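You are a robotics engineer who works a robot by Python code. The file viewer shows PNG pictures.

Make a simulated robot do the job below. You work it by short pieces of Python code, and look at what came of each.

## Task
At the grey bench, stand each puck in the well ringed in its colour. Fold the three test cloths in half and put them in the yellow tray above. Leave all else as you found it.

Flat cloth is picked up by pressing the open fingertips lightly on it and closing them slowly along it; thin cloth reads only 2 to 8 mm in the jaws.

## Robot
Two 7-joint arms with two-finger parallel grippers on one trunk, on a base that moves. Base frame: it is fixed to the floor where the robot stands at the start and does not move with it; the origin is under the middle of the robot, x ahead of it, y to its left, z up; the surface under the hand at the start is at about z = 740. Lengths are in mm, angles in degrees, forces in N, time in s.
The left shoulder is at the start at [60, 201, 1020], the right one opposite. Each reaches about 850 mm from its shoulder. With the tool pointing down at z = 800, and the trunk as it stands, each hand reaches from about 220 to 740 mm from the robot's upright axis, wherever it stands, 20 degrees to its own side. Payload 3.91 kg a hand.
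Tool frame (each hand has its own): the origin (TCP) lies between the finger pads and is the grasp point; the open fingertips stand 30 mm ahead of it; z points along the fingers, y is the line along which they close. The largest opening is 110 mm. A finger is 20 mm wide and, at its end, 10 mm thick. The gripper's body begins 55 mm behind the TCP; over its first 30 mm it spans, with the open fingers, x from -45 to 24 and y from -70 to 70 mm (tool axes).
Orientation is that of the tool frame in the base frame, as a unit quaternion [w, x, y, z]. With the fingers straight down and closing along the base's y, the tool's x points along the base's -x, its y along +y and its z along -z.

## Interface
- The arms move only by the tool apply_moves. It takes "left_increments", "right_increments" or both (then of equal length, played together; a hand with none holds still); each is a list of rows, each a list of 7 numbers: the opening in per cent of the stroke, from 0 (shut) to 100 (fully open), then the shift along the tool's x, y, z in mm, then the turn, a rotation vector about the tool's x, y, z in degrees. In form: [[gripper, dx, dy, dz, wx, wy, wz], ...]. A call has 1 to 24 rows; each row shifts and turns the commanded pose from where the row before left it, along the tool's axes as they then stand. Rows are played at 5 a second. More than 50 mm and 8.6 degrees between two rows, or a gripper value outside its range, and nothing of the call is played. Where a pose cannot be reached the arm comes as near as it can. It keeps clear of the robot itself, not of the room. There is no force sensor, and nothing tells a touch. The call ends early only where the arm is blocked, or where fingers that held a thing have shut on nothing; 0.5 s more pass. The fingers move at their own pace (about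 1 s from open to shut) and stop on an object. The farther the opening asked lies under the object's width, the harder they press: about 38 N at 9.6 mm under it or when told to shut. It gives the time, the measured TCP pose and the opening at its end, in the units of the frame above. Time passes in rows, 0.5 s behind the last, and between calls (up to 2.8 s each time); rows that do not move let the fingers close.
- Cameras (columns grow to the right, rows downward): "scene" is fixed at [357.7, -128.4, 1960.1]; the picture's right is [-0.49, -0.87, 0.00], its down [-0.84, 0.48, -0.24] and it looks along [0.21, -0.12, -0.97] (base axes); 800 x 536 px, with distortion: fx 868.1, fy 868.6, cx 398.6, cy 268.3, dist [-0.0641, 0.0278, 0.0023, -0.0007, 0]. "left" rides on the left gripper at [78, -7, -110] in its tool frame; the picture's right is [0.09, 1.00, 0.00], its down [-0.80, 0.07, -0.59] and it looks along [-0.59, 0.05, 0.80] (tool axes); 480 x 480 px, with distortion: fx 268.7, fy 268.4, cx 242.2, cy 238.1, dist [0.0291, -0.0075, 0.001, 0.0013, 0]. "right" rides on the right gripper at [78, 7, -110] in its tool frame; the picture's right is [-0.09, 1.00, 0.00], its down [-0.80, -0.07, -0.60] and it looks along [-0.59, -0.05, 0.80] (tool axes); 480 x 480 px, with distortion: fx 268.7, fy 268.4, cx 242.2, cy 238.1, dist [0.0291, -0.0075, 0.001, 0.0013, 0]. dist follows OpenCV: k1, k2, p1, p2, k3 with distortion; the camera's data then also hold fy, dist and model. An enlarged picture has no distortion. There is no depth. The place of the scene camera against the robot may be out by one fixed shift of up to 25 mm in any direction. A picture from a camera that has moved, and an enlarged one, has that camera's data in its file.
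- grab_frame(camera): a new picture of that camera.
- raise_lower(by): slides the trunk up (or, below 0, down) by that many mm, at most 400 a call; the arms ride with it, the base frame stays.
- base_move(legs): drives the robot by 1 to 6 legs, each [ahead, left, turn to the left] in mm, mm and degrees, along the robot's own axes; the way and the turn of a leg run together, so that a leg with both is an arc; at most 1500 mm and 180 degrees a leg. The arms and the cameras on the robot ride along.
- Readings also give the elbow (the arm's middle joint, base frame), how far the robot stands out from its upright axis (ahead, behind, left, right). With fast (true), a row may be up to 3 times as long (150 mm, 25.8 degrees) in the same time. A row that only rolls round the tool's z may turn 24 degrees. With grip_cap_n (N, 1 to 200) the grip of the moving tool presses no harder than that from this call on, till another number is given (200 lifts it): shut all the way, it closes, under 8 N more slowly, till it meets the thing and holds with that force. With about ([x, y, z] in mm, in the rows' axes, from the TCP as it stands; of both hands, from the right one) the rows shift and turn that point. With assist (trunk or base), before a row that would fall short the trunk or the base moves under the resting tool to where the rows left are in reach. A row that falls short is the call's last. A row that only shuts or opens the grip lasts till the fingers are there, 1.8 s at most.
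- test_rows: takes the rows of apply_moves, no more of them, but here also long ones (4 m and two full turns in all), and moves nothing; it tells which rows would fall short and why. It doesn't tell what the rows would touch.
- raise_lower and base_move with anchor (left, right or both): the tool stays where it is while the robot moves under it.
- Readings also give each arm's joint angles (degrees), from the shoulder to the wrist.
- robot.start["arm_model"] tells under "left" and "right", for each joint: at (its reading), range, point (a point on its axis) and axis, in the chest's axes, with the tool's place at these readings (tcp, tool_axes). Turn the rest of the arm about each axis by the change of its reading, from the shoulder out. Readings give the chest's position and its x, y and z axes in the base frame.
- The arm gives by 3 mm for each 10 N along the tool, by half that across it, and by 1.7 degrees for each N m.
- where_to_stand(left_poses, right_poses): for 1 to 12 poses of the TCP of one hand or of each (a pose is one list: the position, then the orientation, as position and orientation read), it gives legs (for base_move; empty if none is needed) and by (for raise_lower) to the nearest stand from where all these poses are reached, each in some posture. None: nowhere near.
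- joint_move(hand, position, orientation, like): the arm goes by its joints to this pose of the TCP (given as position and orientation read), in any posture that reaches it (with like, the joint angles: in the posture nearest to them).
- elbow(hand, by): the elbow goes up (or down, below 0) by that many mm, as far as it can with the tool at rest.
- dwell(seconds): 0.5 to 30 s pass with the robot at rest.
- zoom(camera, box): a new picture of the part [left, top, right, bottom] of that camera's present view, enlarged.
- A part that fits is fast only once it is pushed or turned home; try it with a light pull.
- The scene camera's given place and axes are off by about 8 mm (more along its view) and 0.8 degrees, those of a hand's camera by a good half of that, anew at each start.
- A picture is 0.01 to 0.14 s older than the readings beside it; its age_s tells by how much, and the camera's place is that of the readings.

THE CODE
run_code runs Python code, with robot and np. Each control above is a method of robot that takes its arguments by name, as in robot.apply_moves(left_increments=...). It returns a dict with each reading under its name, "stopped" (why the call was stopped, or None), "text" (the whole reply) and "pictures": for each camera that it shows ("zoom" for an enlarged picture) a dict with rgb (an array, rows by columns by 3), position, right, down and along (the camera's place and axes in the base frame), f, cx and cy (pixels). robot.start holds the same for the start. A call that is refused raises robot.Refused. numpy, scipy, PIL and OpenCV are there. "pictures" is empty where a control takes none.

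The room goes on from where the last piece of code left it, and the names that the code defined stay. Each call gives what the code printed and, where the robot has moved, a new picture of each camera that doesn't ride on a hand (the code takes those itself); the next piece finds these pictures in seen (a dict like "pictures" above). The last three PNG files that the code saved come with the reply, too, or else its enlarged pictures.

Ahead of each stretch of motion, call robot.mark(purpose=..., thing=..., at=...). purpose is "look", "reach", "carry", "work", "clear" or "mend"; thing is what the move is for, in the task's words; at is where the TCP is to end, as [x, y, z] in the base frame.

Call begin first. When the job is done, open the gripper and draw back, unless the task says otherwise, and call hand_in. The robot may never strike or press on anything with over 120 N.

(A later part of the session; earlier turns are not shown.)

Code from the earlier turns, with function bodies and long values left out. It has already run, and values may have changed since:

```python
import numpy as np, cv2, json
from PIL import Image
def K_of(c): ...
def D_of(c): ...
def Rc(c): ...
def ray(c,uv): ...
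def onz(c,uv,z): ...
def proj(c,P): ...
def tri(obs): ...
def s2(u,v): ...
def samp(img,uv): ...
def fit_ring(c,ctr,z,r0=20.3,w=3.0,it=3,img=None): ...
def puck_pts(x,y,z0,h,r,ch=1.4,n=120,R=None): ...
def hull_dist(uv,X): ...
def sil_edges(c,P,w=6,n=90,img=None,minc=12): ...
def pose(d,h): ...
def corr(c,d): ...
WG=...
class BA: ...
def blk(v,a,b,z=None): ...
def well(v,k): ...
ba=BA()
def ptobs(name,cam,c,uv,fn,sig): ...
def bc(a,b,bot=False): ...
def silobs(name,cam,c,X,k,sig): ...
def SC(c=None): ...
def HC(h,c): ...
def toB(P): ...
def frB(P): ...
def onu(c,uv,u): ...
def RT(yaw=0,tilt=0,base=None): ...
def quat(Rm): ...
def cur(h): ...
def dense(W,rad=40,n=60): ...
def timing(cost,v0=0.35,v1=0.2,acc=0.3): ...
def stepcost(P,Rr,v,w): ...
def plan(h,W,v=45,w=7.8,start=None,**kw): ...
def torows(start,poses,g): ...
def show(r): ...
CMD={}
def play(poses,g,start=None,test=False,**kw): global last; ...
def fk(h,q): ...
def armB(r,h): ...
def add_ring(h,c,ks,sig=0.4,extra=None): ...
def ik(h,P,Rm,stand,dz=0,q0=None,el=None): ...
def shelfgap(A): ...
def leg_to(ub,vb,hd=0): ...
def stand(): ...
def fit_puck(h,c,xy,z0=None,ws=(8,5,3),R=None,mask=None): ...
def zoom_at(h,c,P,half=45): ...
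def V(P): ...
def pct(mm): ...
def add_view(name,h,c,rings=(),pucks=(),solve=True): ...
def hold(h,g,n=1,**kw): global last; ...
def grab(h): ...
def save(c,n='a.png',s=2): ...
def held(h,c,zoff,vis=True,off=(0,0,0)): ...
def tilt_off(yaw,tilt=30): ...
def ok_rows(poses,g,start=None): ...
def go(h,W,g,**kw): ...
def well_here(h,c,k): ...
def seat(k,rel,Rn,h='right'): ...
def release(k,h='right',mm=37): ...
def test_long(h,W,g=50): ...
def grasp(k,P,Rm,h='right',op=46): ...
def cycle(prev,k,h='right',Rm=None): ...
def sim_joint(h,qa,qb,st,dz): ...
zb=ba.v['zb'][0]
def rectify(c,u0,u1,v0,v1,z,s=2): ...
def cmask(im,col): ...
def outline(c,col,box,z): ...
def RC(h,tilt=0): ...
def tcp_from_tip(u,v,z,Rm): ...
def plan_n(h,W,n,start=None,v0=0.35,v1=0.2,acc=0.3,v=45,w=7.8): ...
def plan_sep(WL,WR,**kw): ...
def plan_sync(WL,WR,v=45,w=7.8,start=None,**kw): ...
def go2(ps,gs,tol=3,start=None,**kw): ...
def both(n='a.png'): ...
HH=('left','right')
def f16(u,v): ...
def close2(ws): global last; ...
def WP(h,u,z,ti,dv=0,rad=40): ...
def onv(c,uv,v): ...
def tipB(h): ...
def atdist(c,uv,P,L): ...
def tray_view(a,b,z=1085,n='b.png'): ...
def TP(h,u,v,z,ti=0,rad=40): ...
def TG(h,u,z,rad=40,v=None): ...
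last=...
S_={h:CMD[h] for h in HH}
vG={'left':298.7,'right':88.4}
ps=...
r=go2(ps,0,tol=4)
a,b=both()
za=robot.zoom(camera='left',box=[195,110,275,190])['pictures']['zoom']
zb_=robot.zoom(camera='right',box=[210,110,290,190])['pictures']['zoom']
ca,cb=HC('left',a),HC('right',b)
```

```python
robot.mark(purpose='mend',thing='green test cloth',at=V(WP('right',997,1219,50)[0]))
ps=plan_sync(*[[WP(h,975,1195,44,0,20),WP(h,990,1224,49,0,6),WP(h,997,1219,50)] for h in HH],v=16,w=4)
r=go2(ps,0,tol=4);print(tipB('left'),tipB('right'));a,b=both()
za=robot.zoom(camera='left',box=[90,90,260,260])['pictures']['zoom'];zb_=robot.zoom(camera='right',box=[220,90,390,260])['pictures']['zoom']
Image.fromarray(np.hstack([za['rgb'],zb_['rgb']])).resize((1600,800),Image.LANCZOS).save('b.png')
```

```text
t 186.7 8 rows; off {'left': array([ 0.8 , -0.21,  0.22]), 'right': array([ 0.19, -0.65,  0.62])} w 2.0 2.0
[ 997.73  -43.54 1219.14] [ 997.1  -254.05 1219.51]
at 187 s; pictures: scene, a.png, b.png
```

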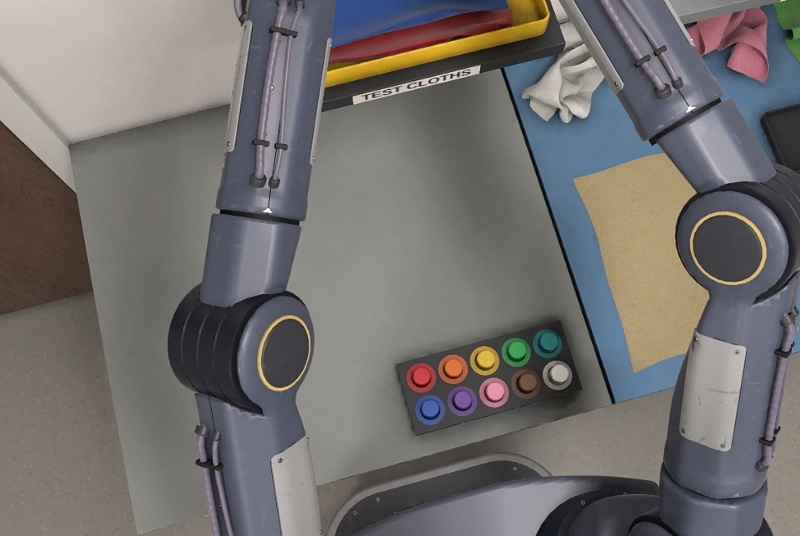

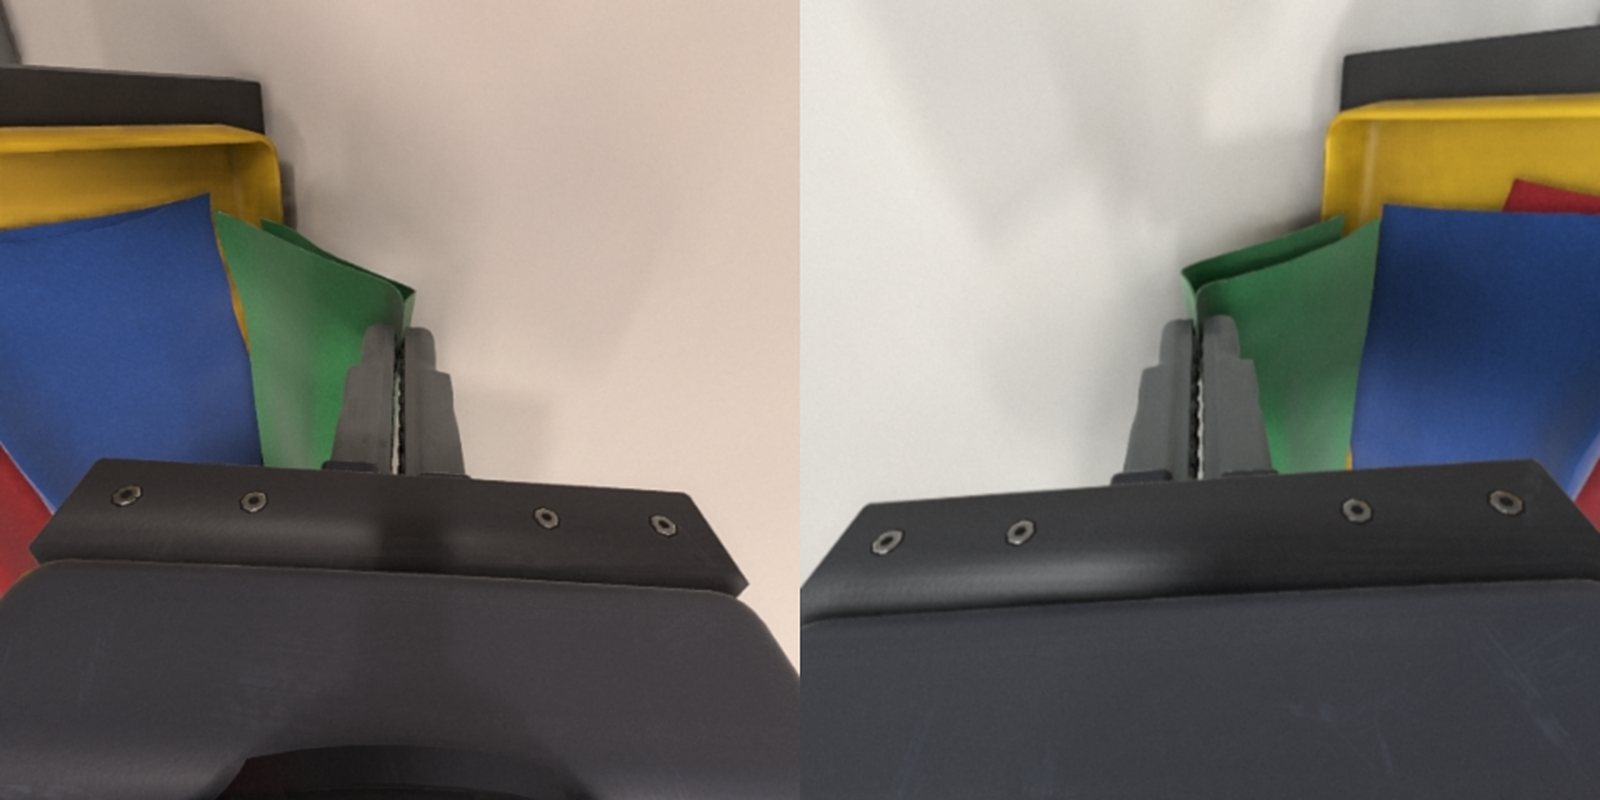

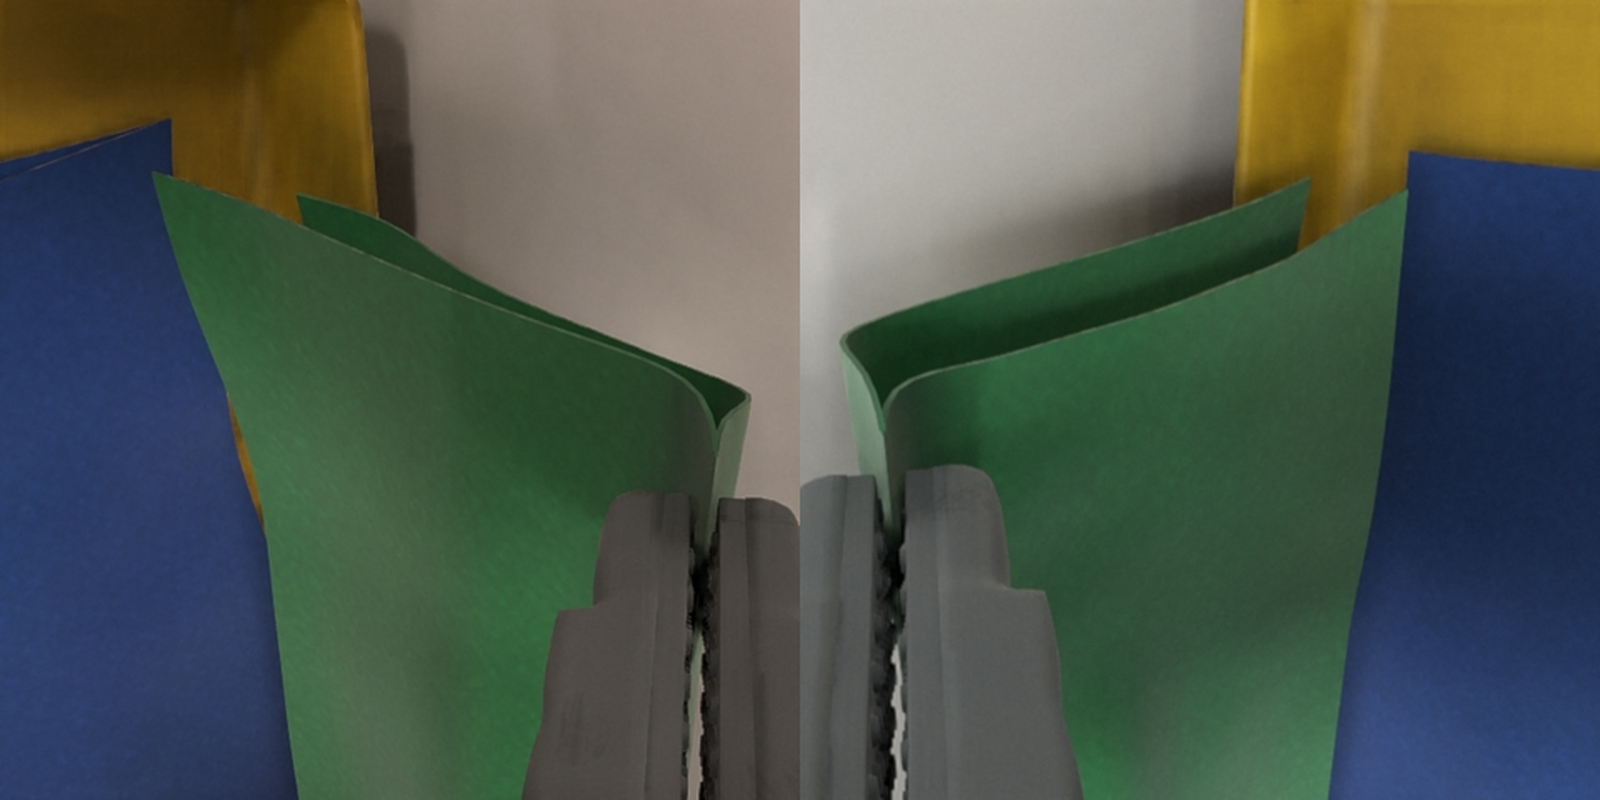

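```python
robot.mark(purpose='carry',thing='green test cloth',at=V(WP('right',893,1108,26)[0]))
ps=plan_sync(*[[WP(h,1003,1207,50,0,5),WP(h,974,1194,44,0,12),WP(h,946,1163,37)] for h in HH],v=11,w=4)
r=go2(ps,0,tol=4);print(tipB('left'),tipB('right'));a,b=both()
za=robot.zoom(camera='left',box=[185,105,275,195])['pictures']['zoom'];zb_=robot.zoom(camera='right',box=[210,105,300,195])['pictures']['zoom']
Image.fromarray(np.hstack([za['rgb'],zb_['rgb']])).resize((1600,800),Image.LANCZOS).save('b.png')
```

```text
t 189.9 10 rows; off {'left': array([-1.09, -0.04, -0.06]), 'right': array([-0.37, -0.01, -0.66])} w 2.0 2.0
[ 945.04  -43.64 1163.04] [ 945.78 -253.59 1162.46]
at 190 s; pictures: scene, a.png, b.png
```

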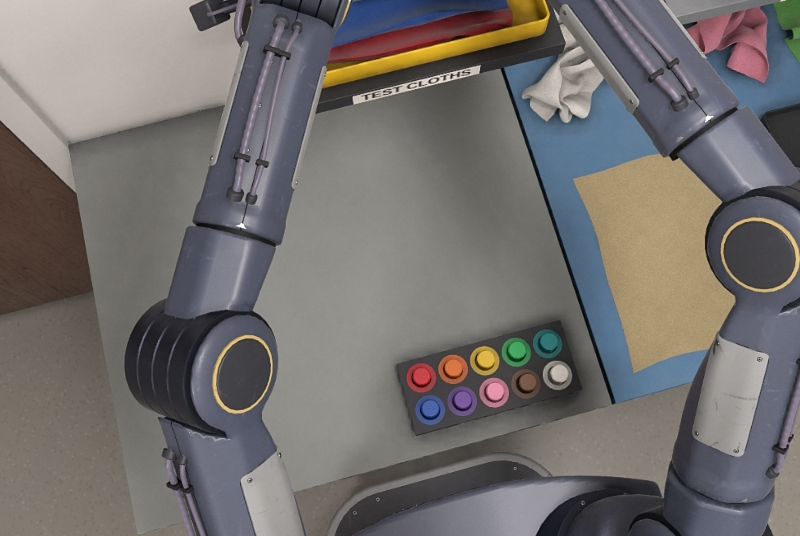

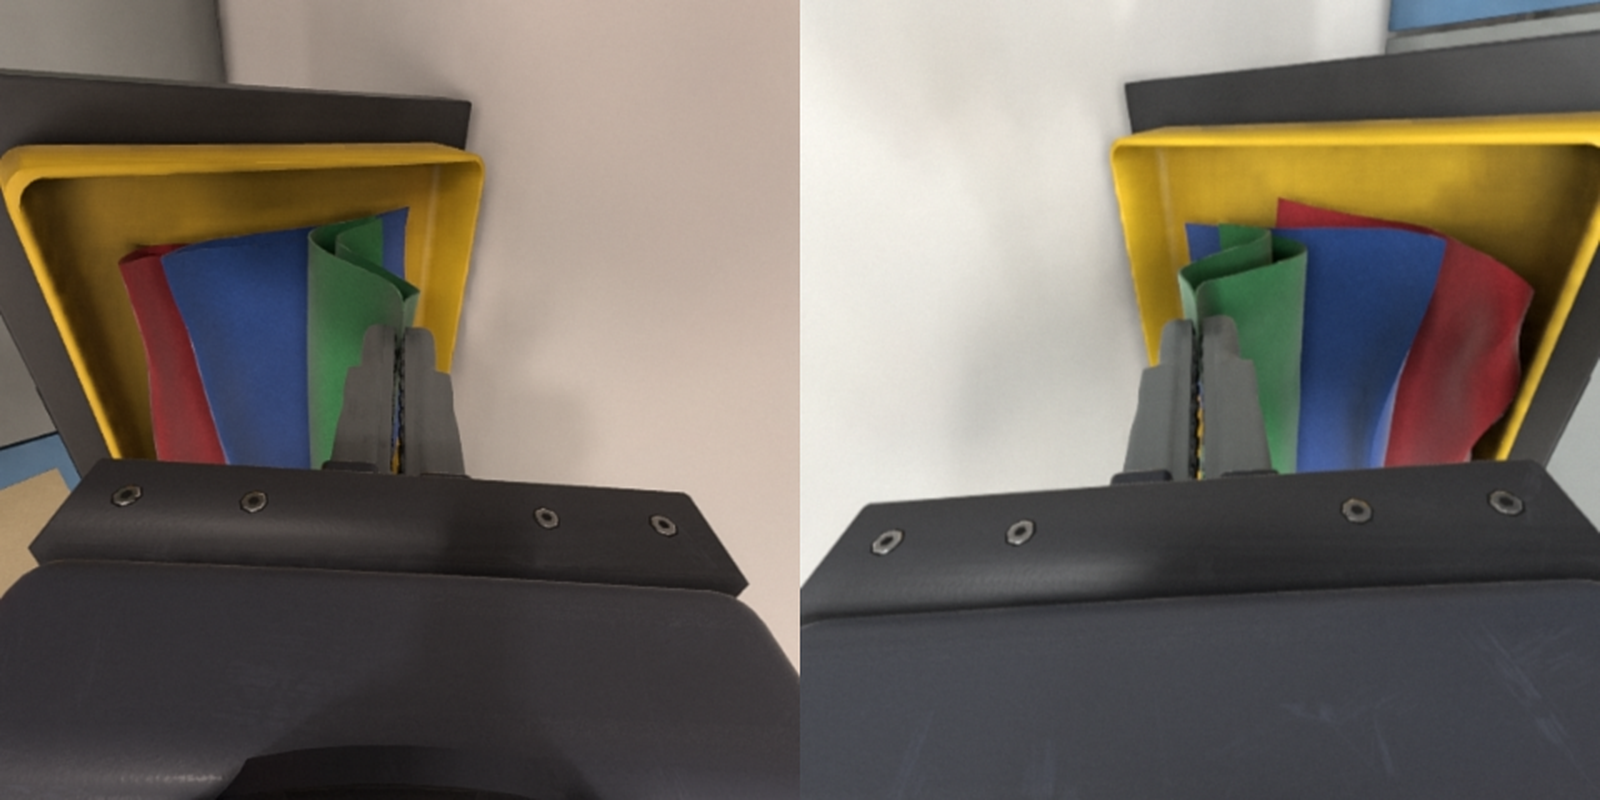

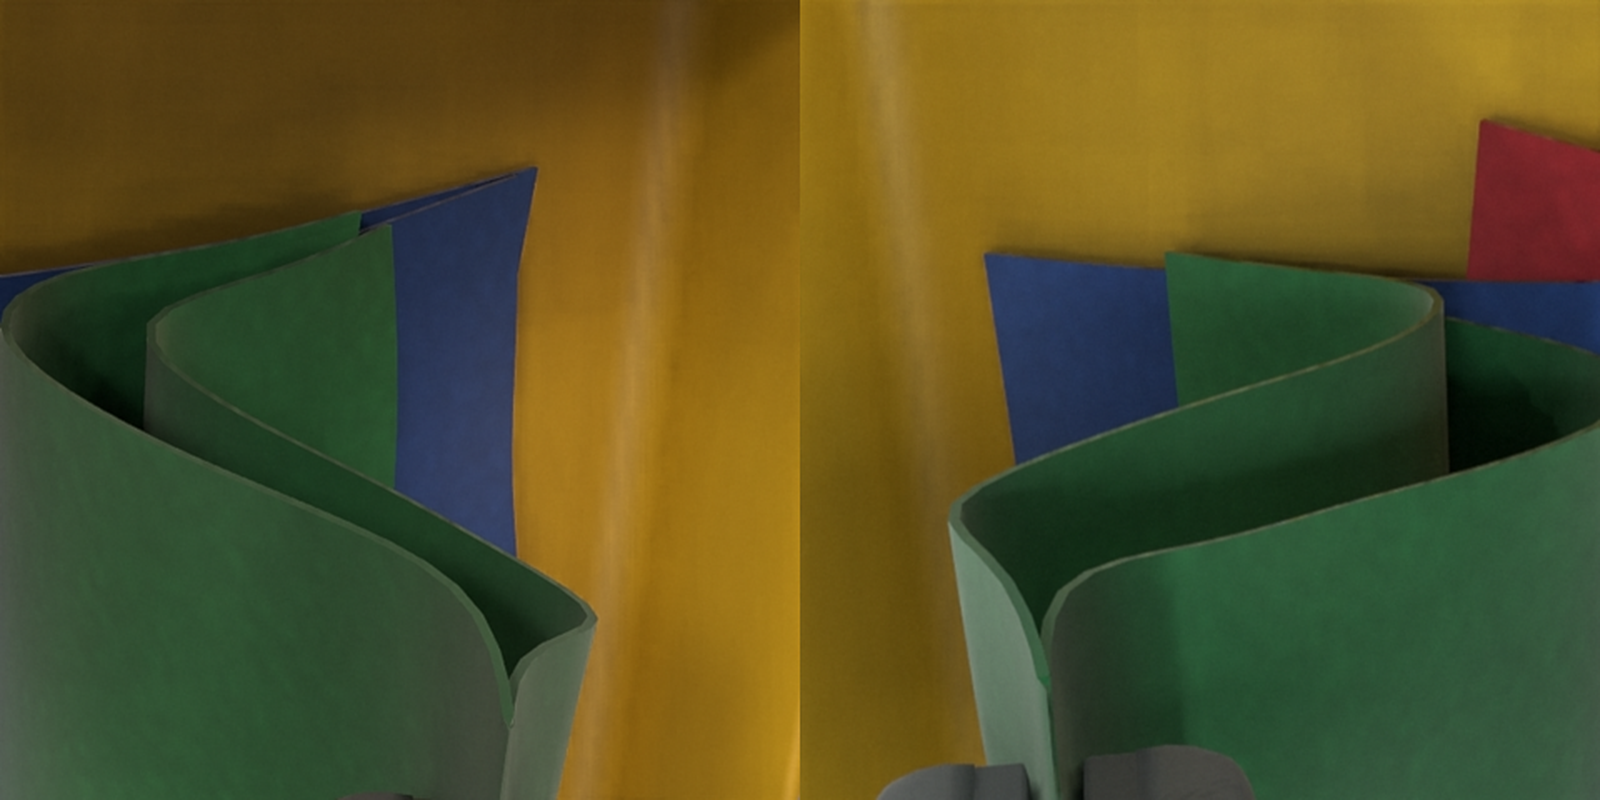

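```python
ca,cb=HC('left',a),HC('right',b)
print(toB(onz(ca,[f16(376,215),f16(382,217)],1093)),toB(onz(cb,[f16(419,223)],1093)))
ps=plan_sync([WP('left',905,1130,30,0,22),WP('left',881,1108,26)],[WP('right',907,1131,30,0,22),WP('right',883,1111,26)],v=16,w=4)
r=go2(ps,0,tol=4);print(tipB('left'),tipB('right'));a,b=both()
za=robot.zoom(camera='left',box=[190,110,380,300])['pictures']['zoom'];zb_=robot.zoom(camera='right',box=[110,110,300,300])['pictures']['zoom']
Image.fromarray(np.hstack([za['rgb'],zb_['rgb']])).resize((1600,800),Image.LANCZOS).save('b.png')
```

```text
[[ 980.98  -17.27 1093.  ]
 [ 984.52  -18.48 1093.  ]] [[ 985.99 -272.16 1093.  ]]
t 192.0 8 rows; off {'left': array([-0.03,  0.19, -0.06]), 'right': array([-0.2 , -0.11,  0.64])} w 2.0 2.0
[ 880.89  -43.21 1107.9 ] [ 882.64 -253.71 1111.56]
at 192 s; pictures: scene, a.png, b.png
```

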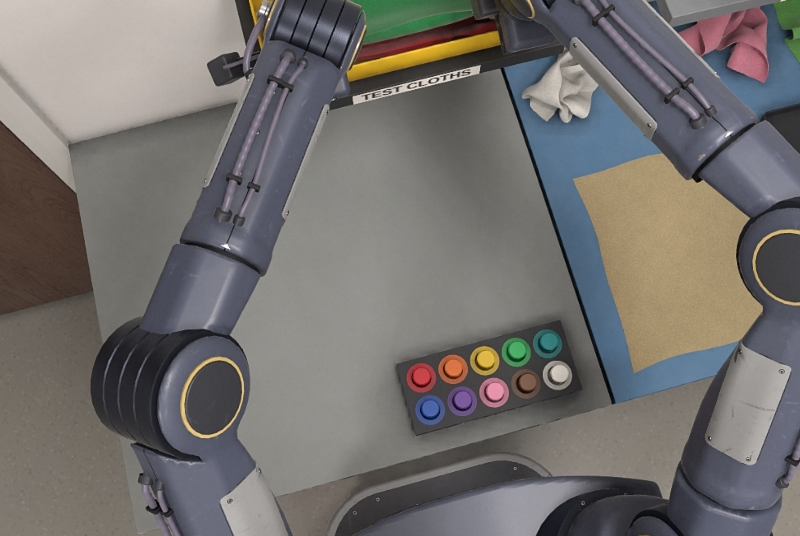

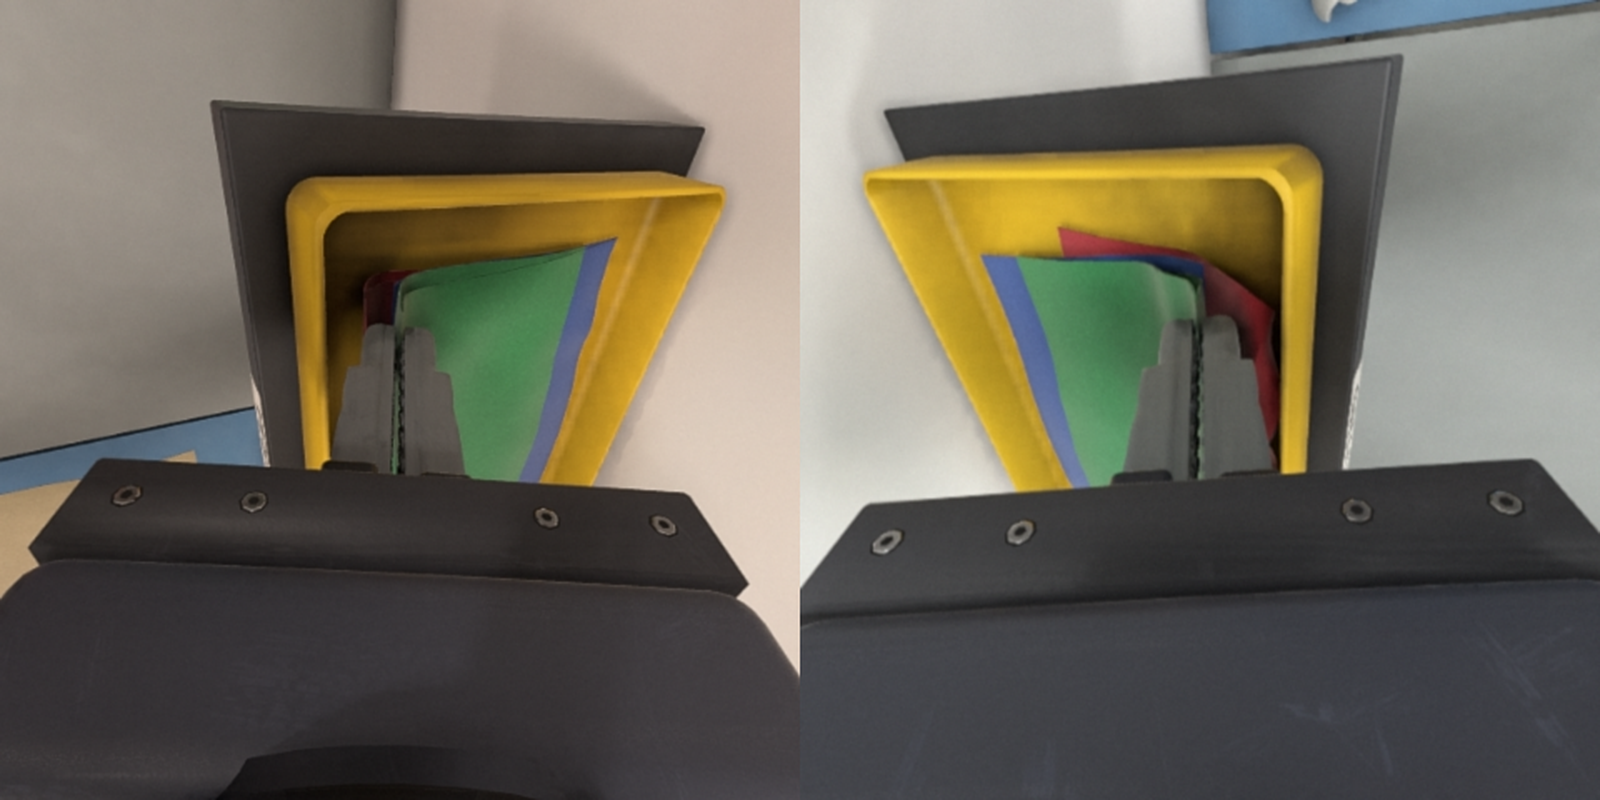

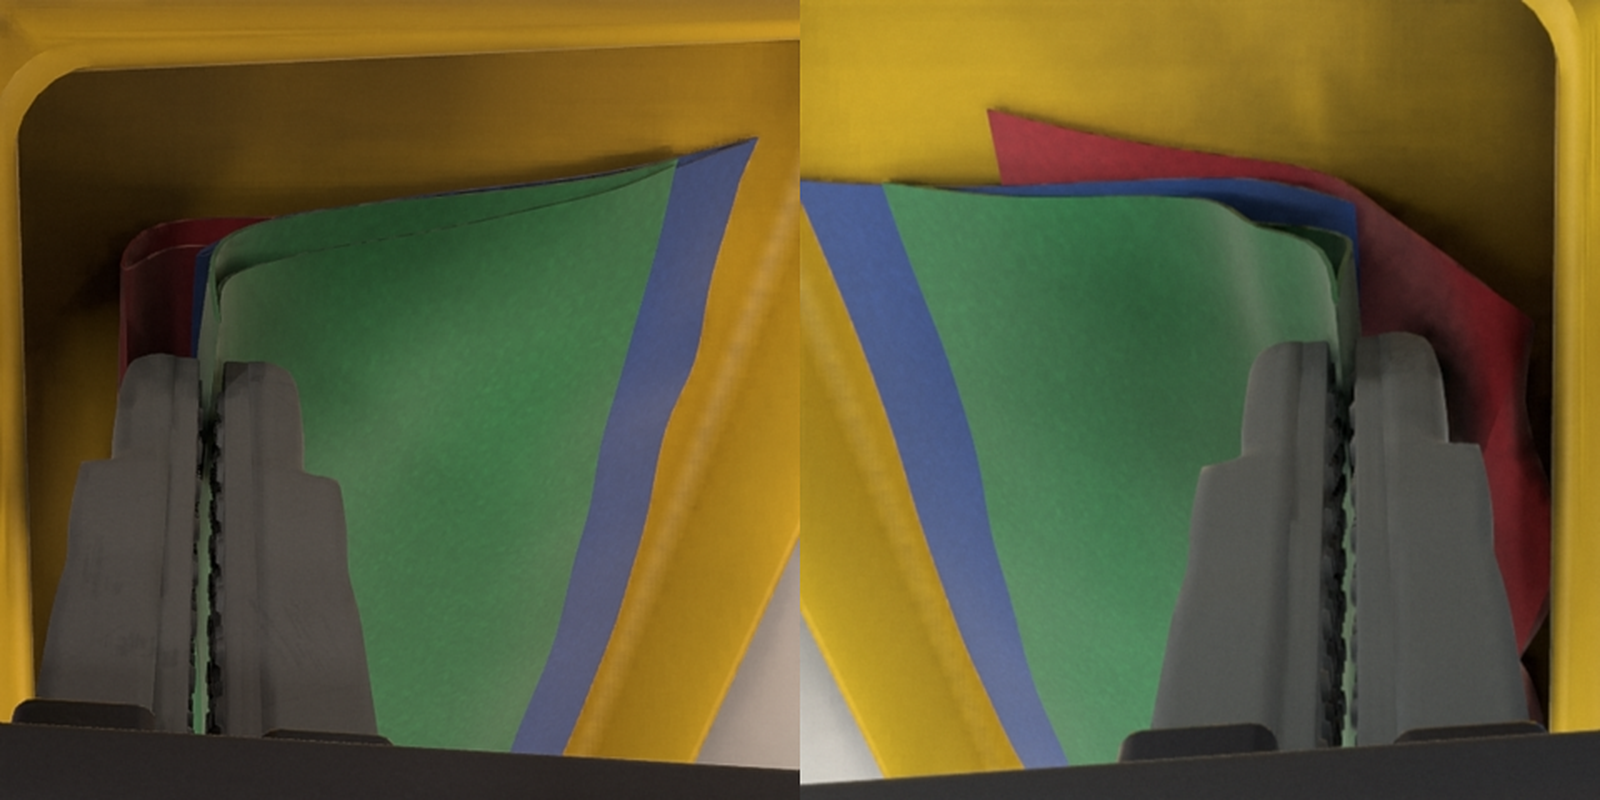

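```python
robot.mark(purpose='clear',thing='green test cloth',at=V(WP('right',840,1190,26)[0]))
close2([14]);print(last['left_gripper_width'],last['right_gripper_width'])
ps=plan_sync([WP('left',868,1138,26,0,15),WP('left',840,1190,26)],[WP('right',870,1141,26,0,15),WP('right',840,1190,26)],v=22,w=5)
n=len(ps['left']);r=go2(ps,{h:np.interp(np.arange(n),[2,n-1],[pct(14),100]) for h in HH},tol=4);a,b=both()
tray_view(a,b,1097,'c.png')
za=robot.zoom(camera='left',box=[180,95,360,275])['pictures']['zoom'];zb_=robot.zoom(camera='right',box=[115,95,295,275])['pictures']['zoom']
Image.fromarray(np.hstack([za['rgb'],zb_['rgb']])).resize((1600,800),Image.LANCZOS).save('b.png')
```

```text
13.9 13.9
t 194.9 7 rows; off {'left': array([-0.3 ,  0.49, -0.56]), 'right': array([-0.76, -0.11,  0.24])} w 110.2 110.2
at 195 s; pictures: scene, a.png, c.png, b.png
```

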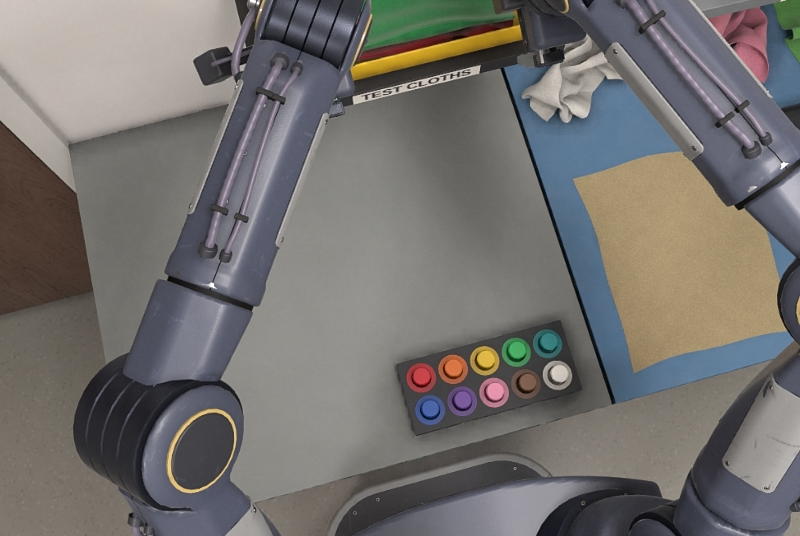

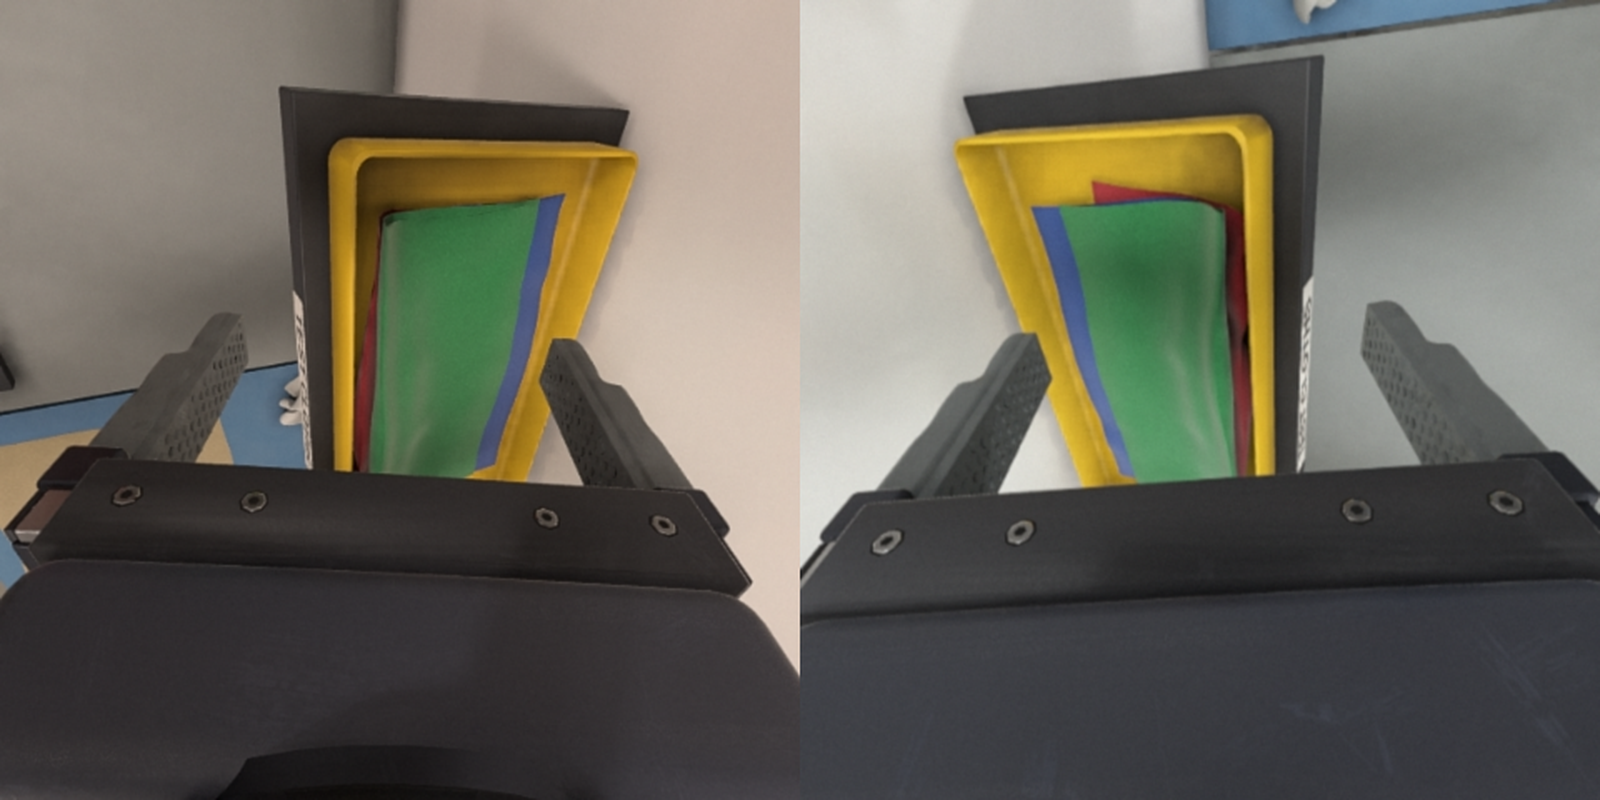

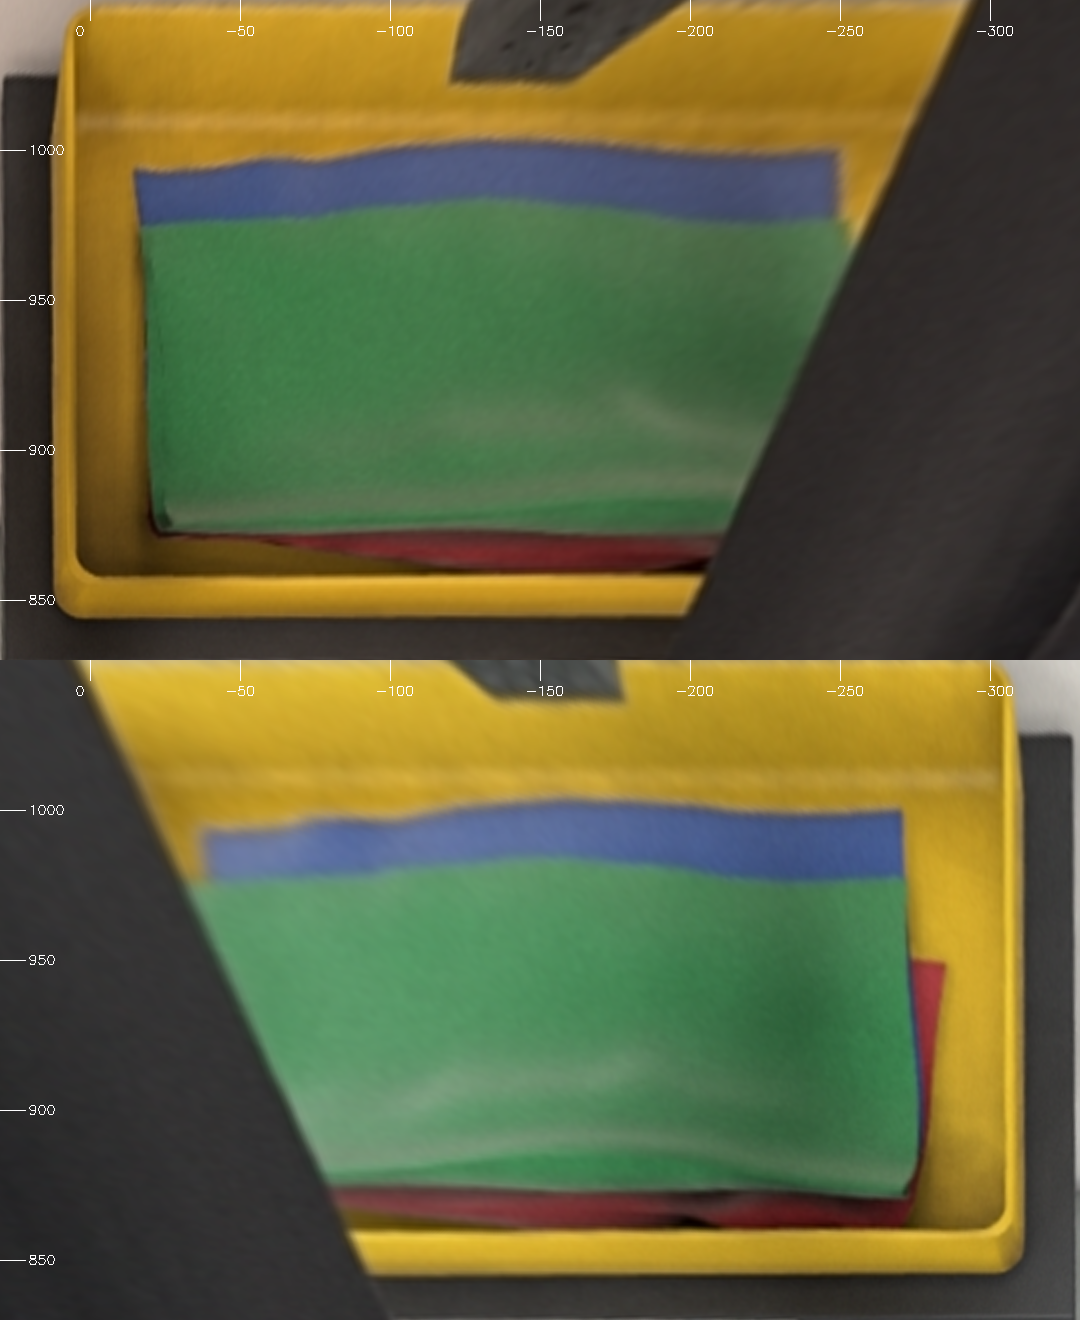

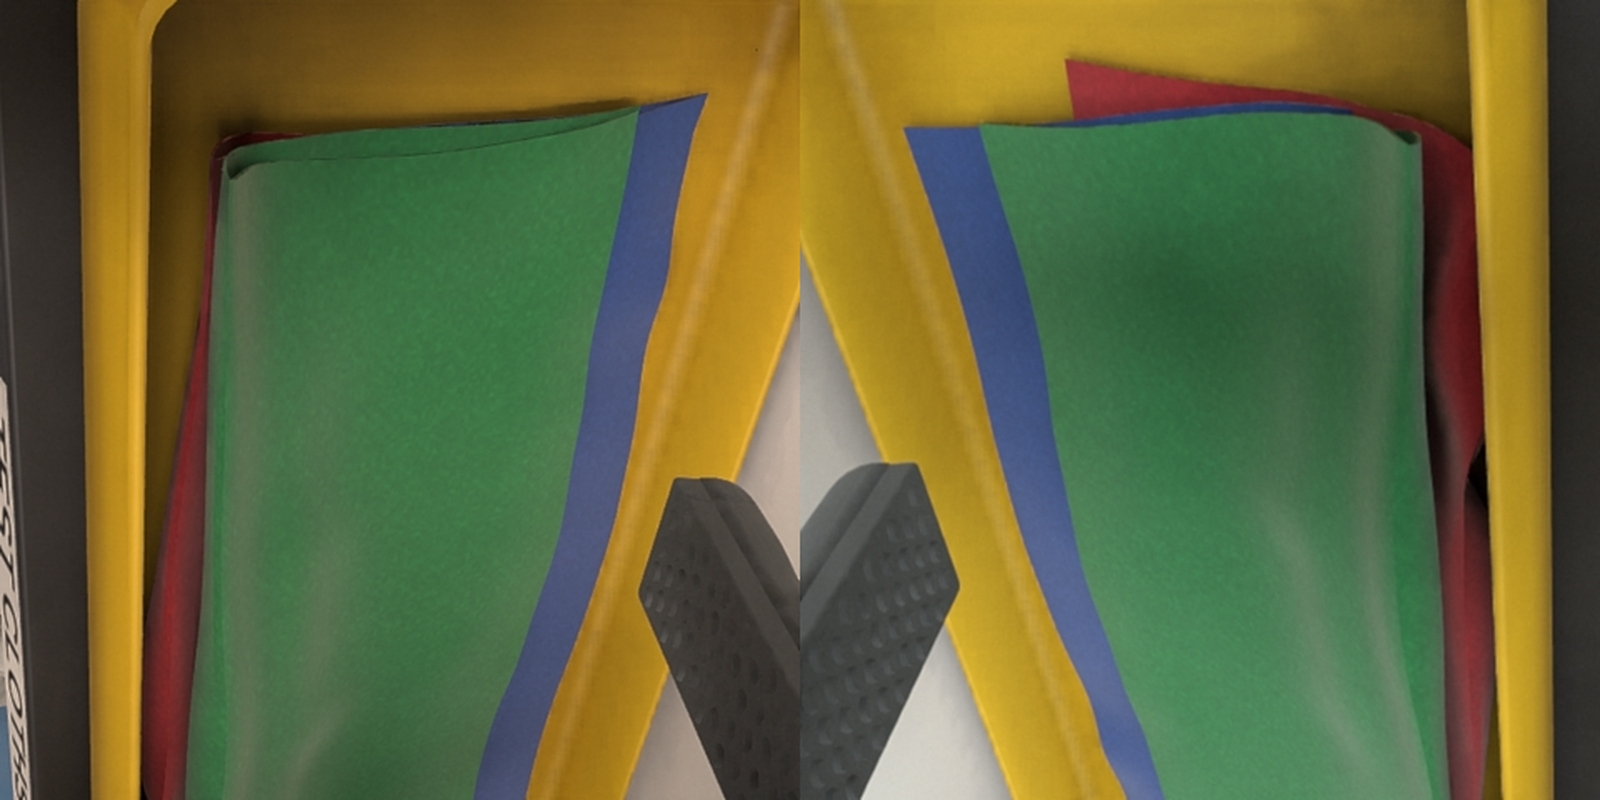

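```python
robot.mark(purpose='clear',thing='yellow tray',at=V(WP('right',690,1180,20,-110)[0]))
ps=plan_sync([WP('left',690,1180,20,170)],[WP('right',690,1180,20,-110)])
r=go2(ps,100,tol=4.5);show(r)
zs=robot.zoom(camera='scene',box=[240,0,570,130])['pictures']['zoom'];save(zs,'b.png',2)
zw=robot.zoom(camera='scene',box=[385,305,595,445])['pictures']['zoom'];save(zw,'c.png',1)
a,b=both()
cw=SC(zw);hh,rr=ba.v['hr']
im=zw['rgb'].copy()
for k in WG:
    w=well(ba.v,k);th=np.linspace(0,2*np.pi,24,endpoint=False)
    for u in proj(cw,np.c_[w[0]+rr*np.cos(th),w[1]+rr*np.sin(th),np.full(24,zb+8+hh-1.4)]):cv2.circle(im,(int(round(u[0])),int(round(u[1]))),1,(0,0,0),-1)
Image.fromarray(im).resize((1600,1076),Image.LANCZOS).save('c.png')
```

```text
t 197.6 8 rows; off {'left': array([ 0.33, -0.5 ,  0.61]), 'right': array([0.79, 0.48, 0.51])} w 110.2 110.2
t=197.6 stopped=None
 left: B[ 680.07  126.   1208.8 ] w=110.2 q=[0.3, 8.3, 19.6, 89.5, -28.9, 70.8, -68.1] elbowB=[ 316.  236. 1404.]
 right: B[ 680.53 -363.02 1208.7 ] w=110.2 q=[16.2, 5.3, 23.4, 87.8, -25.2, 70.2, -81.6] elbowB=[ 299. -406. 1403.]
at 198 s; pictures: scene, b.png, a.png, c.png
```

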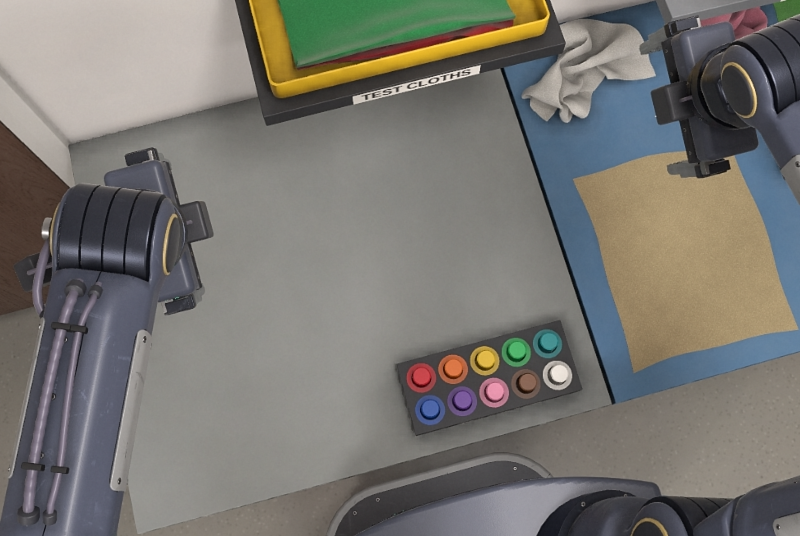

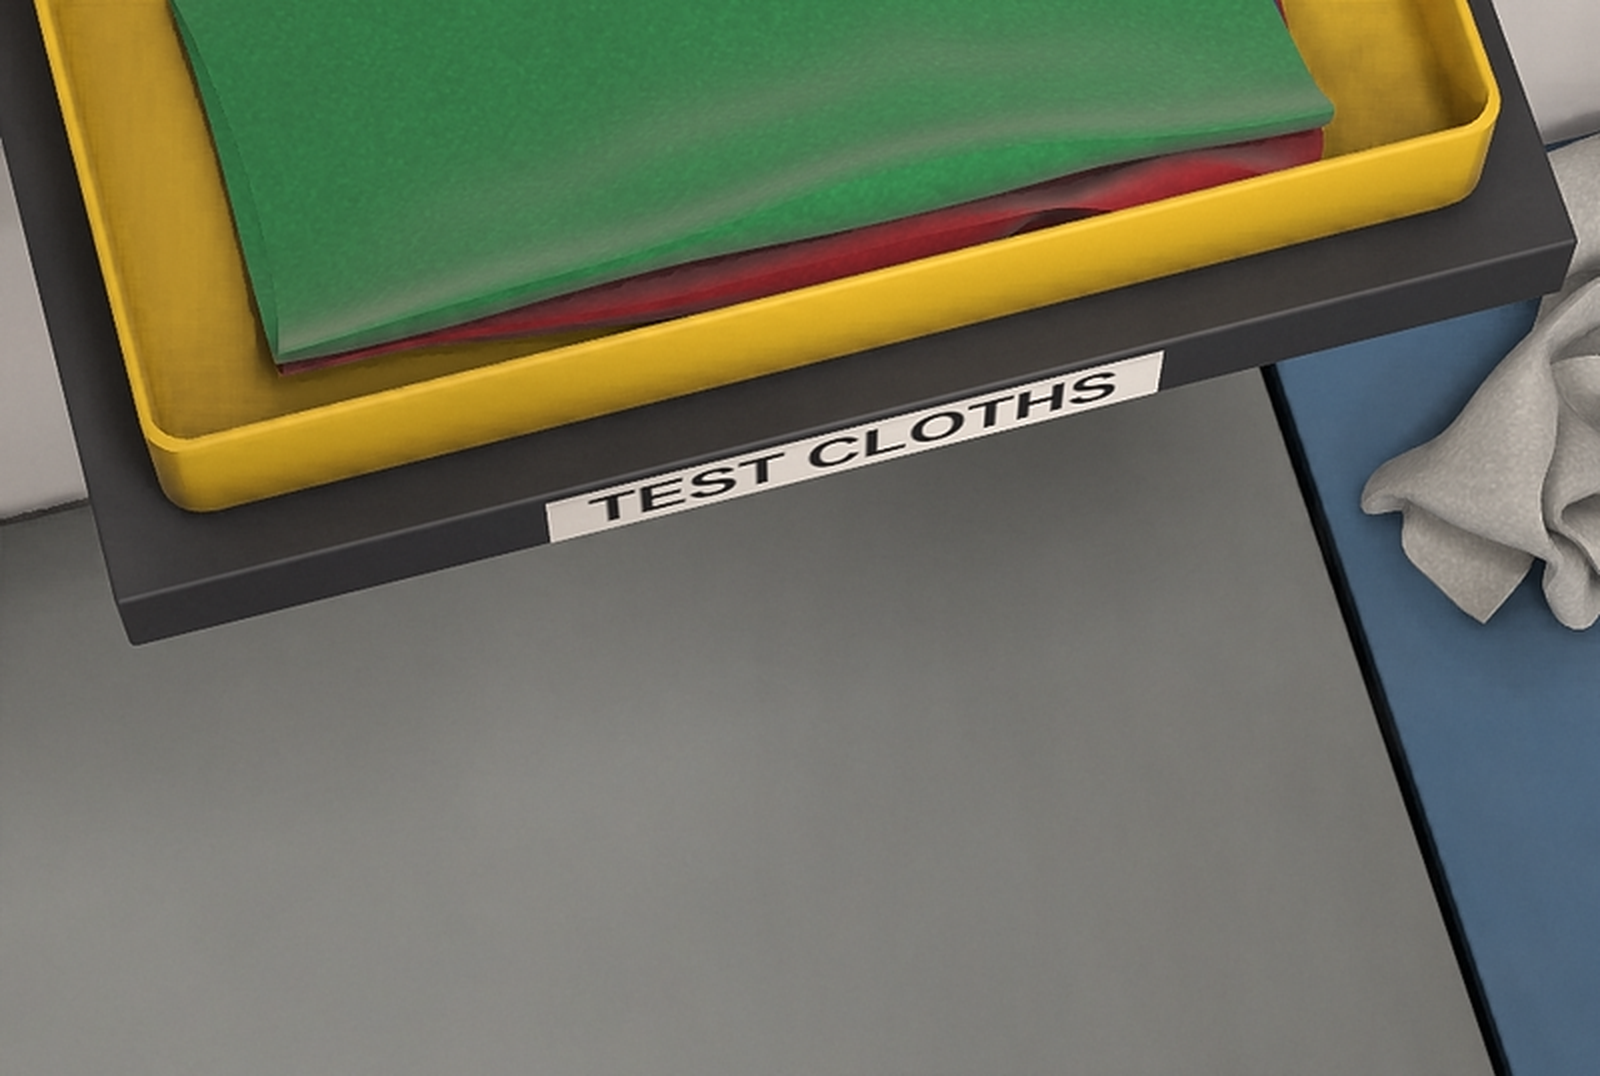

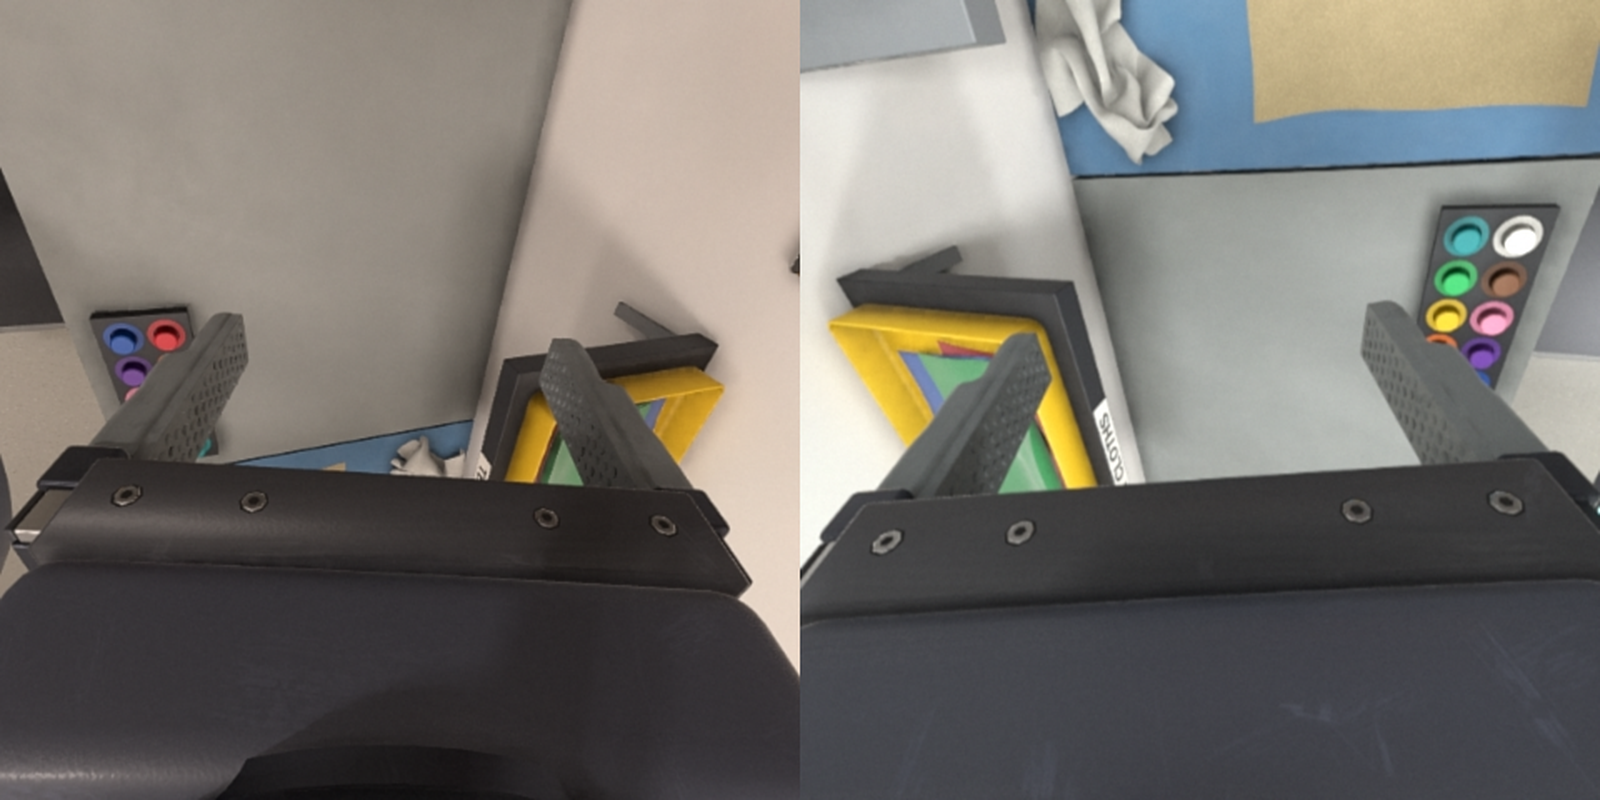

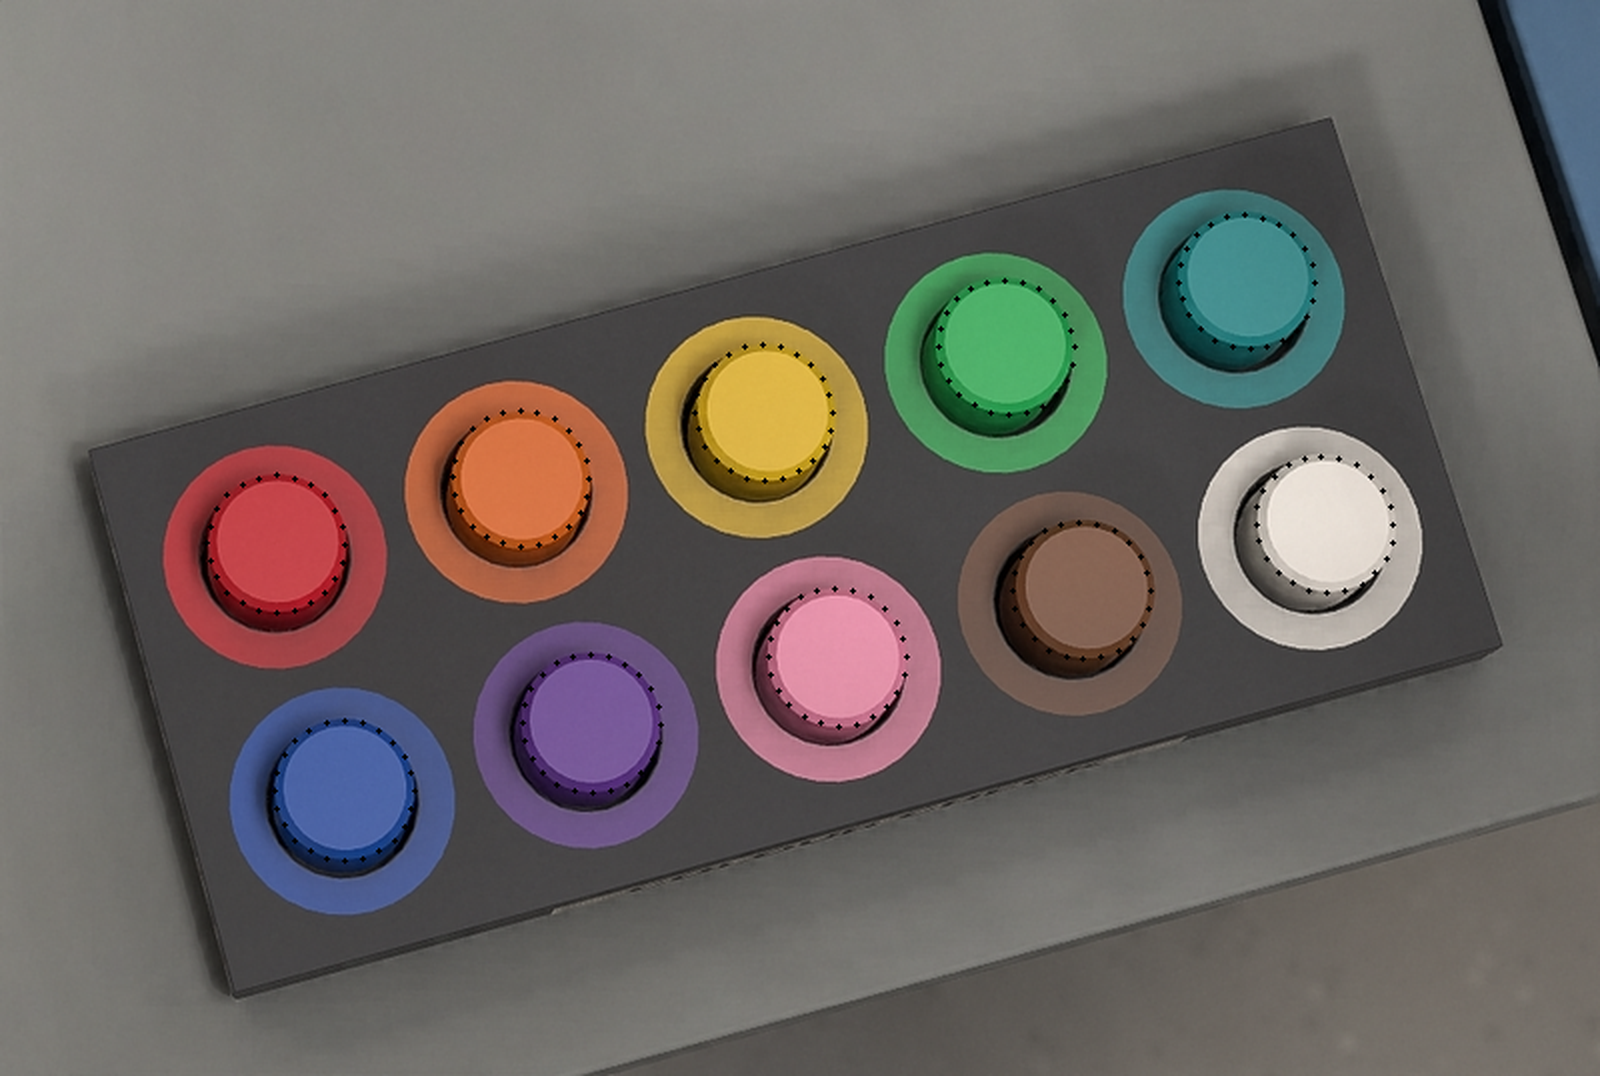

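Request:
hand_in()

```text
Handed in.
```

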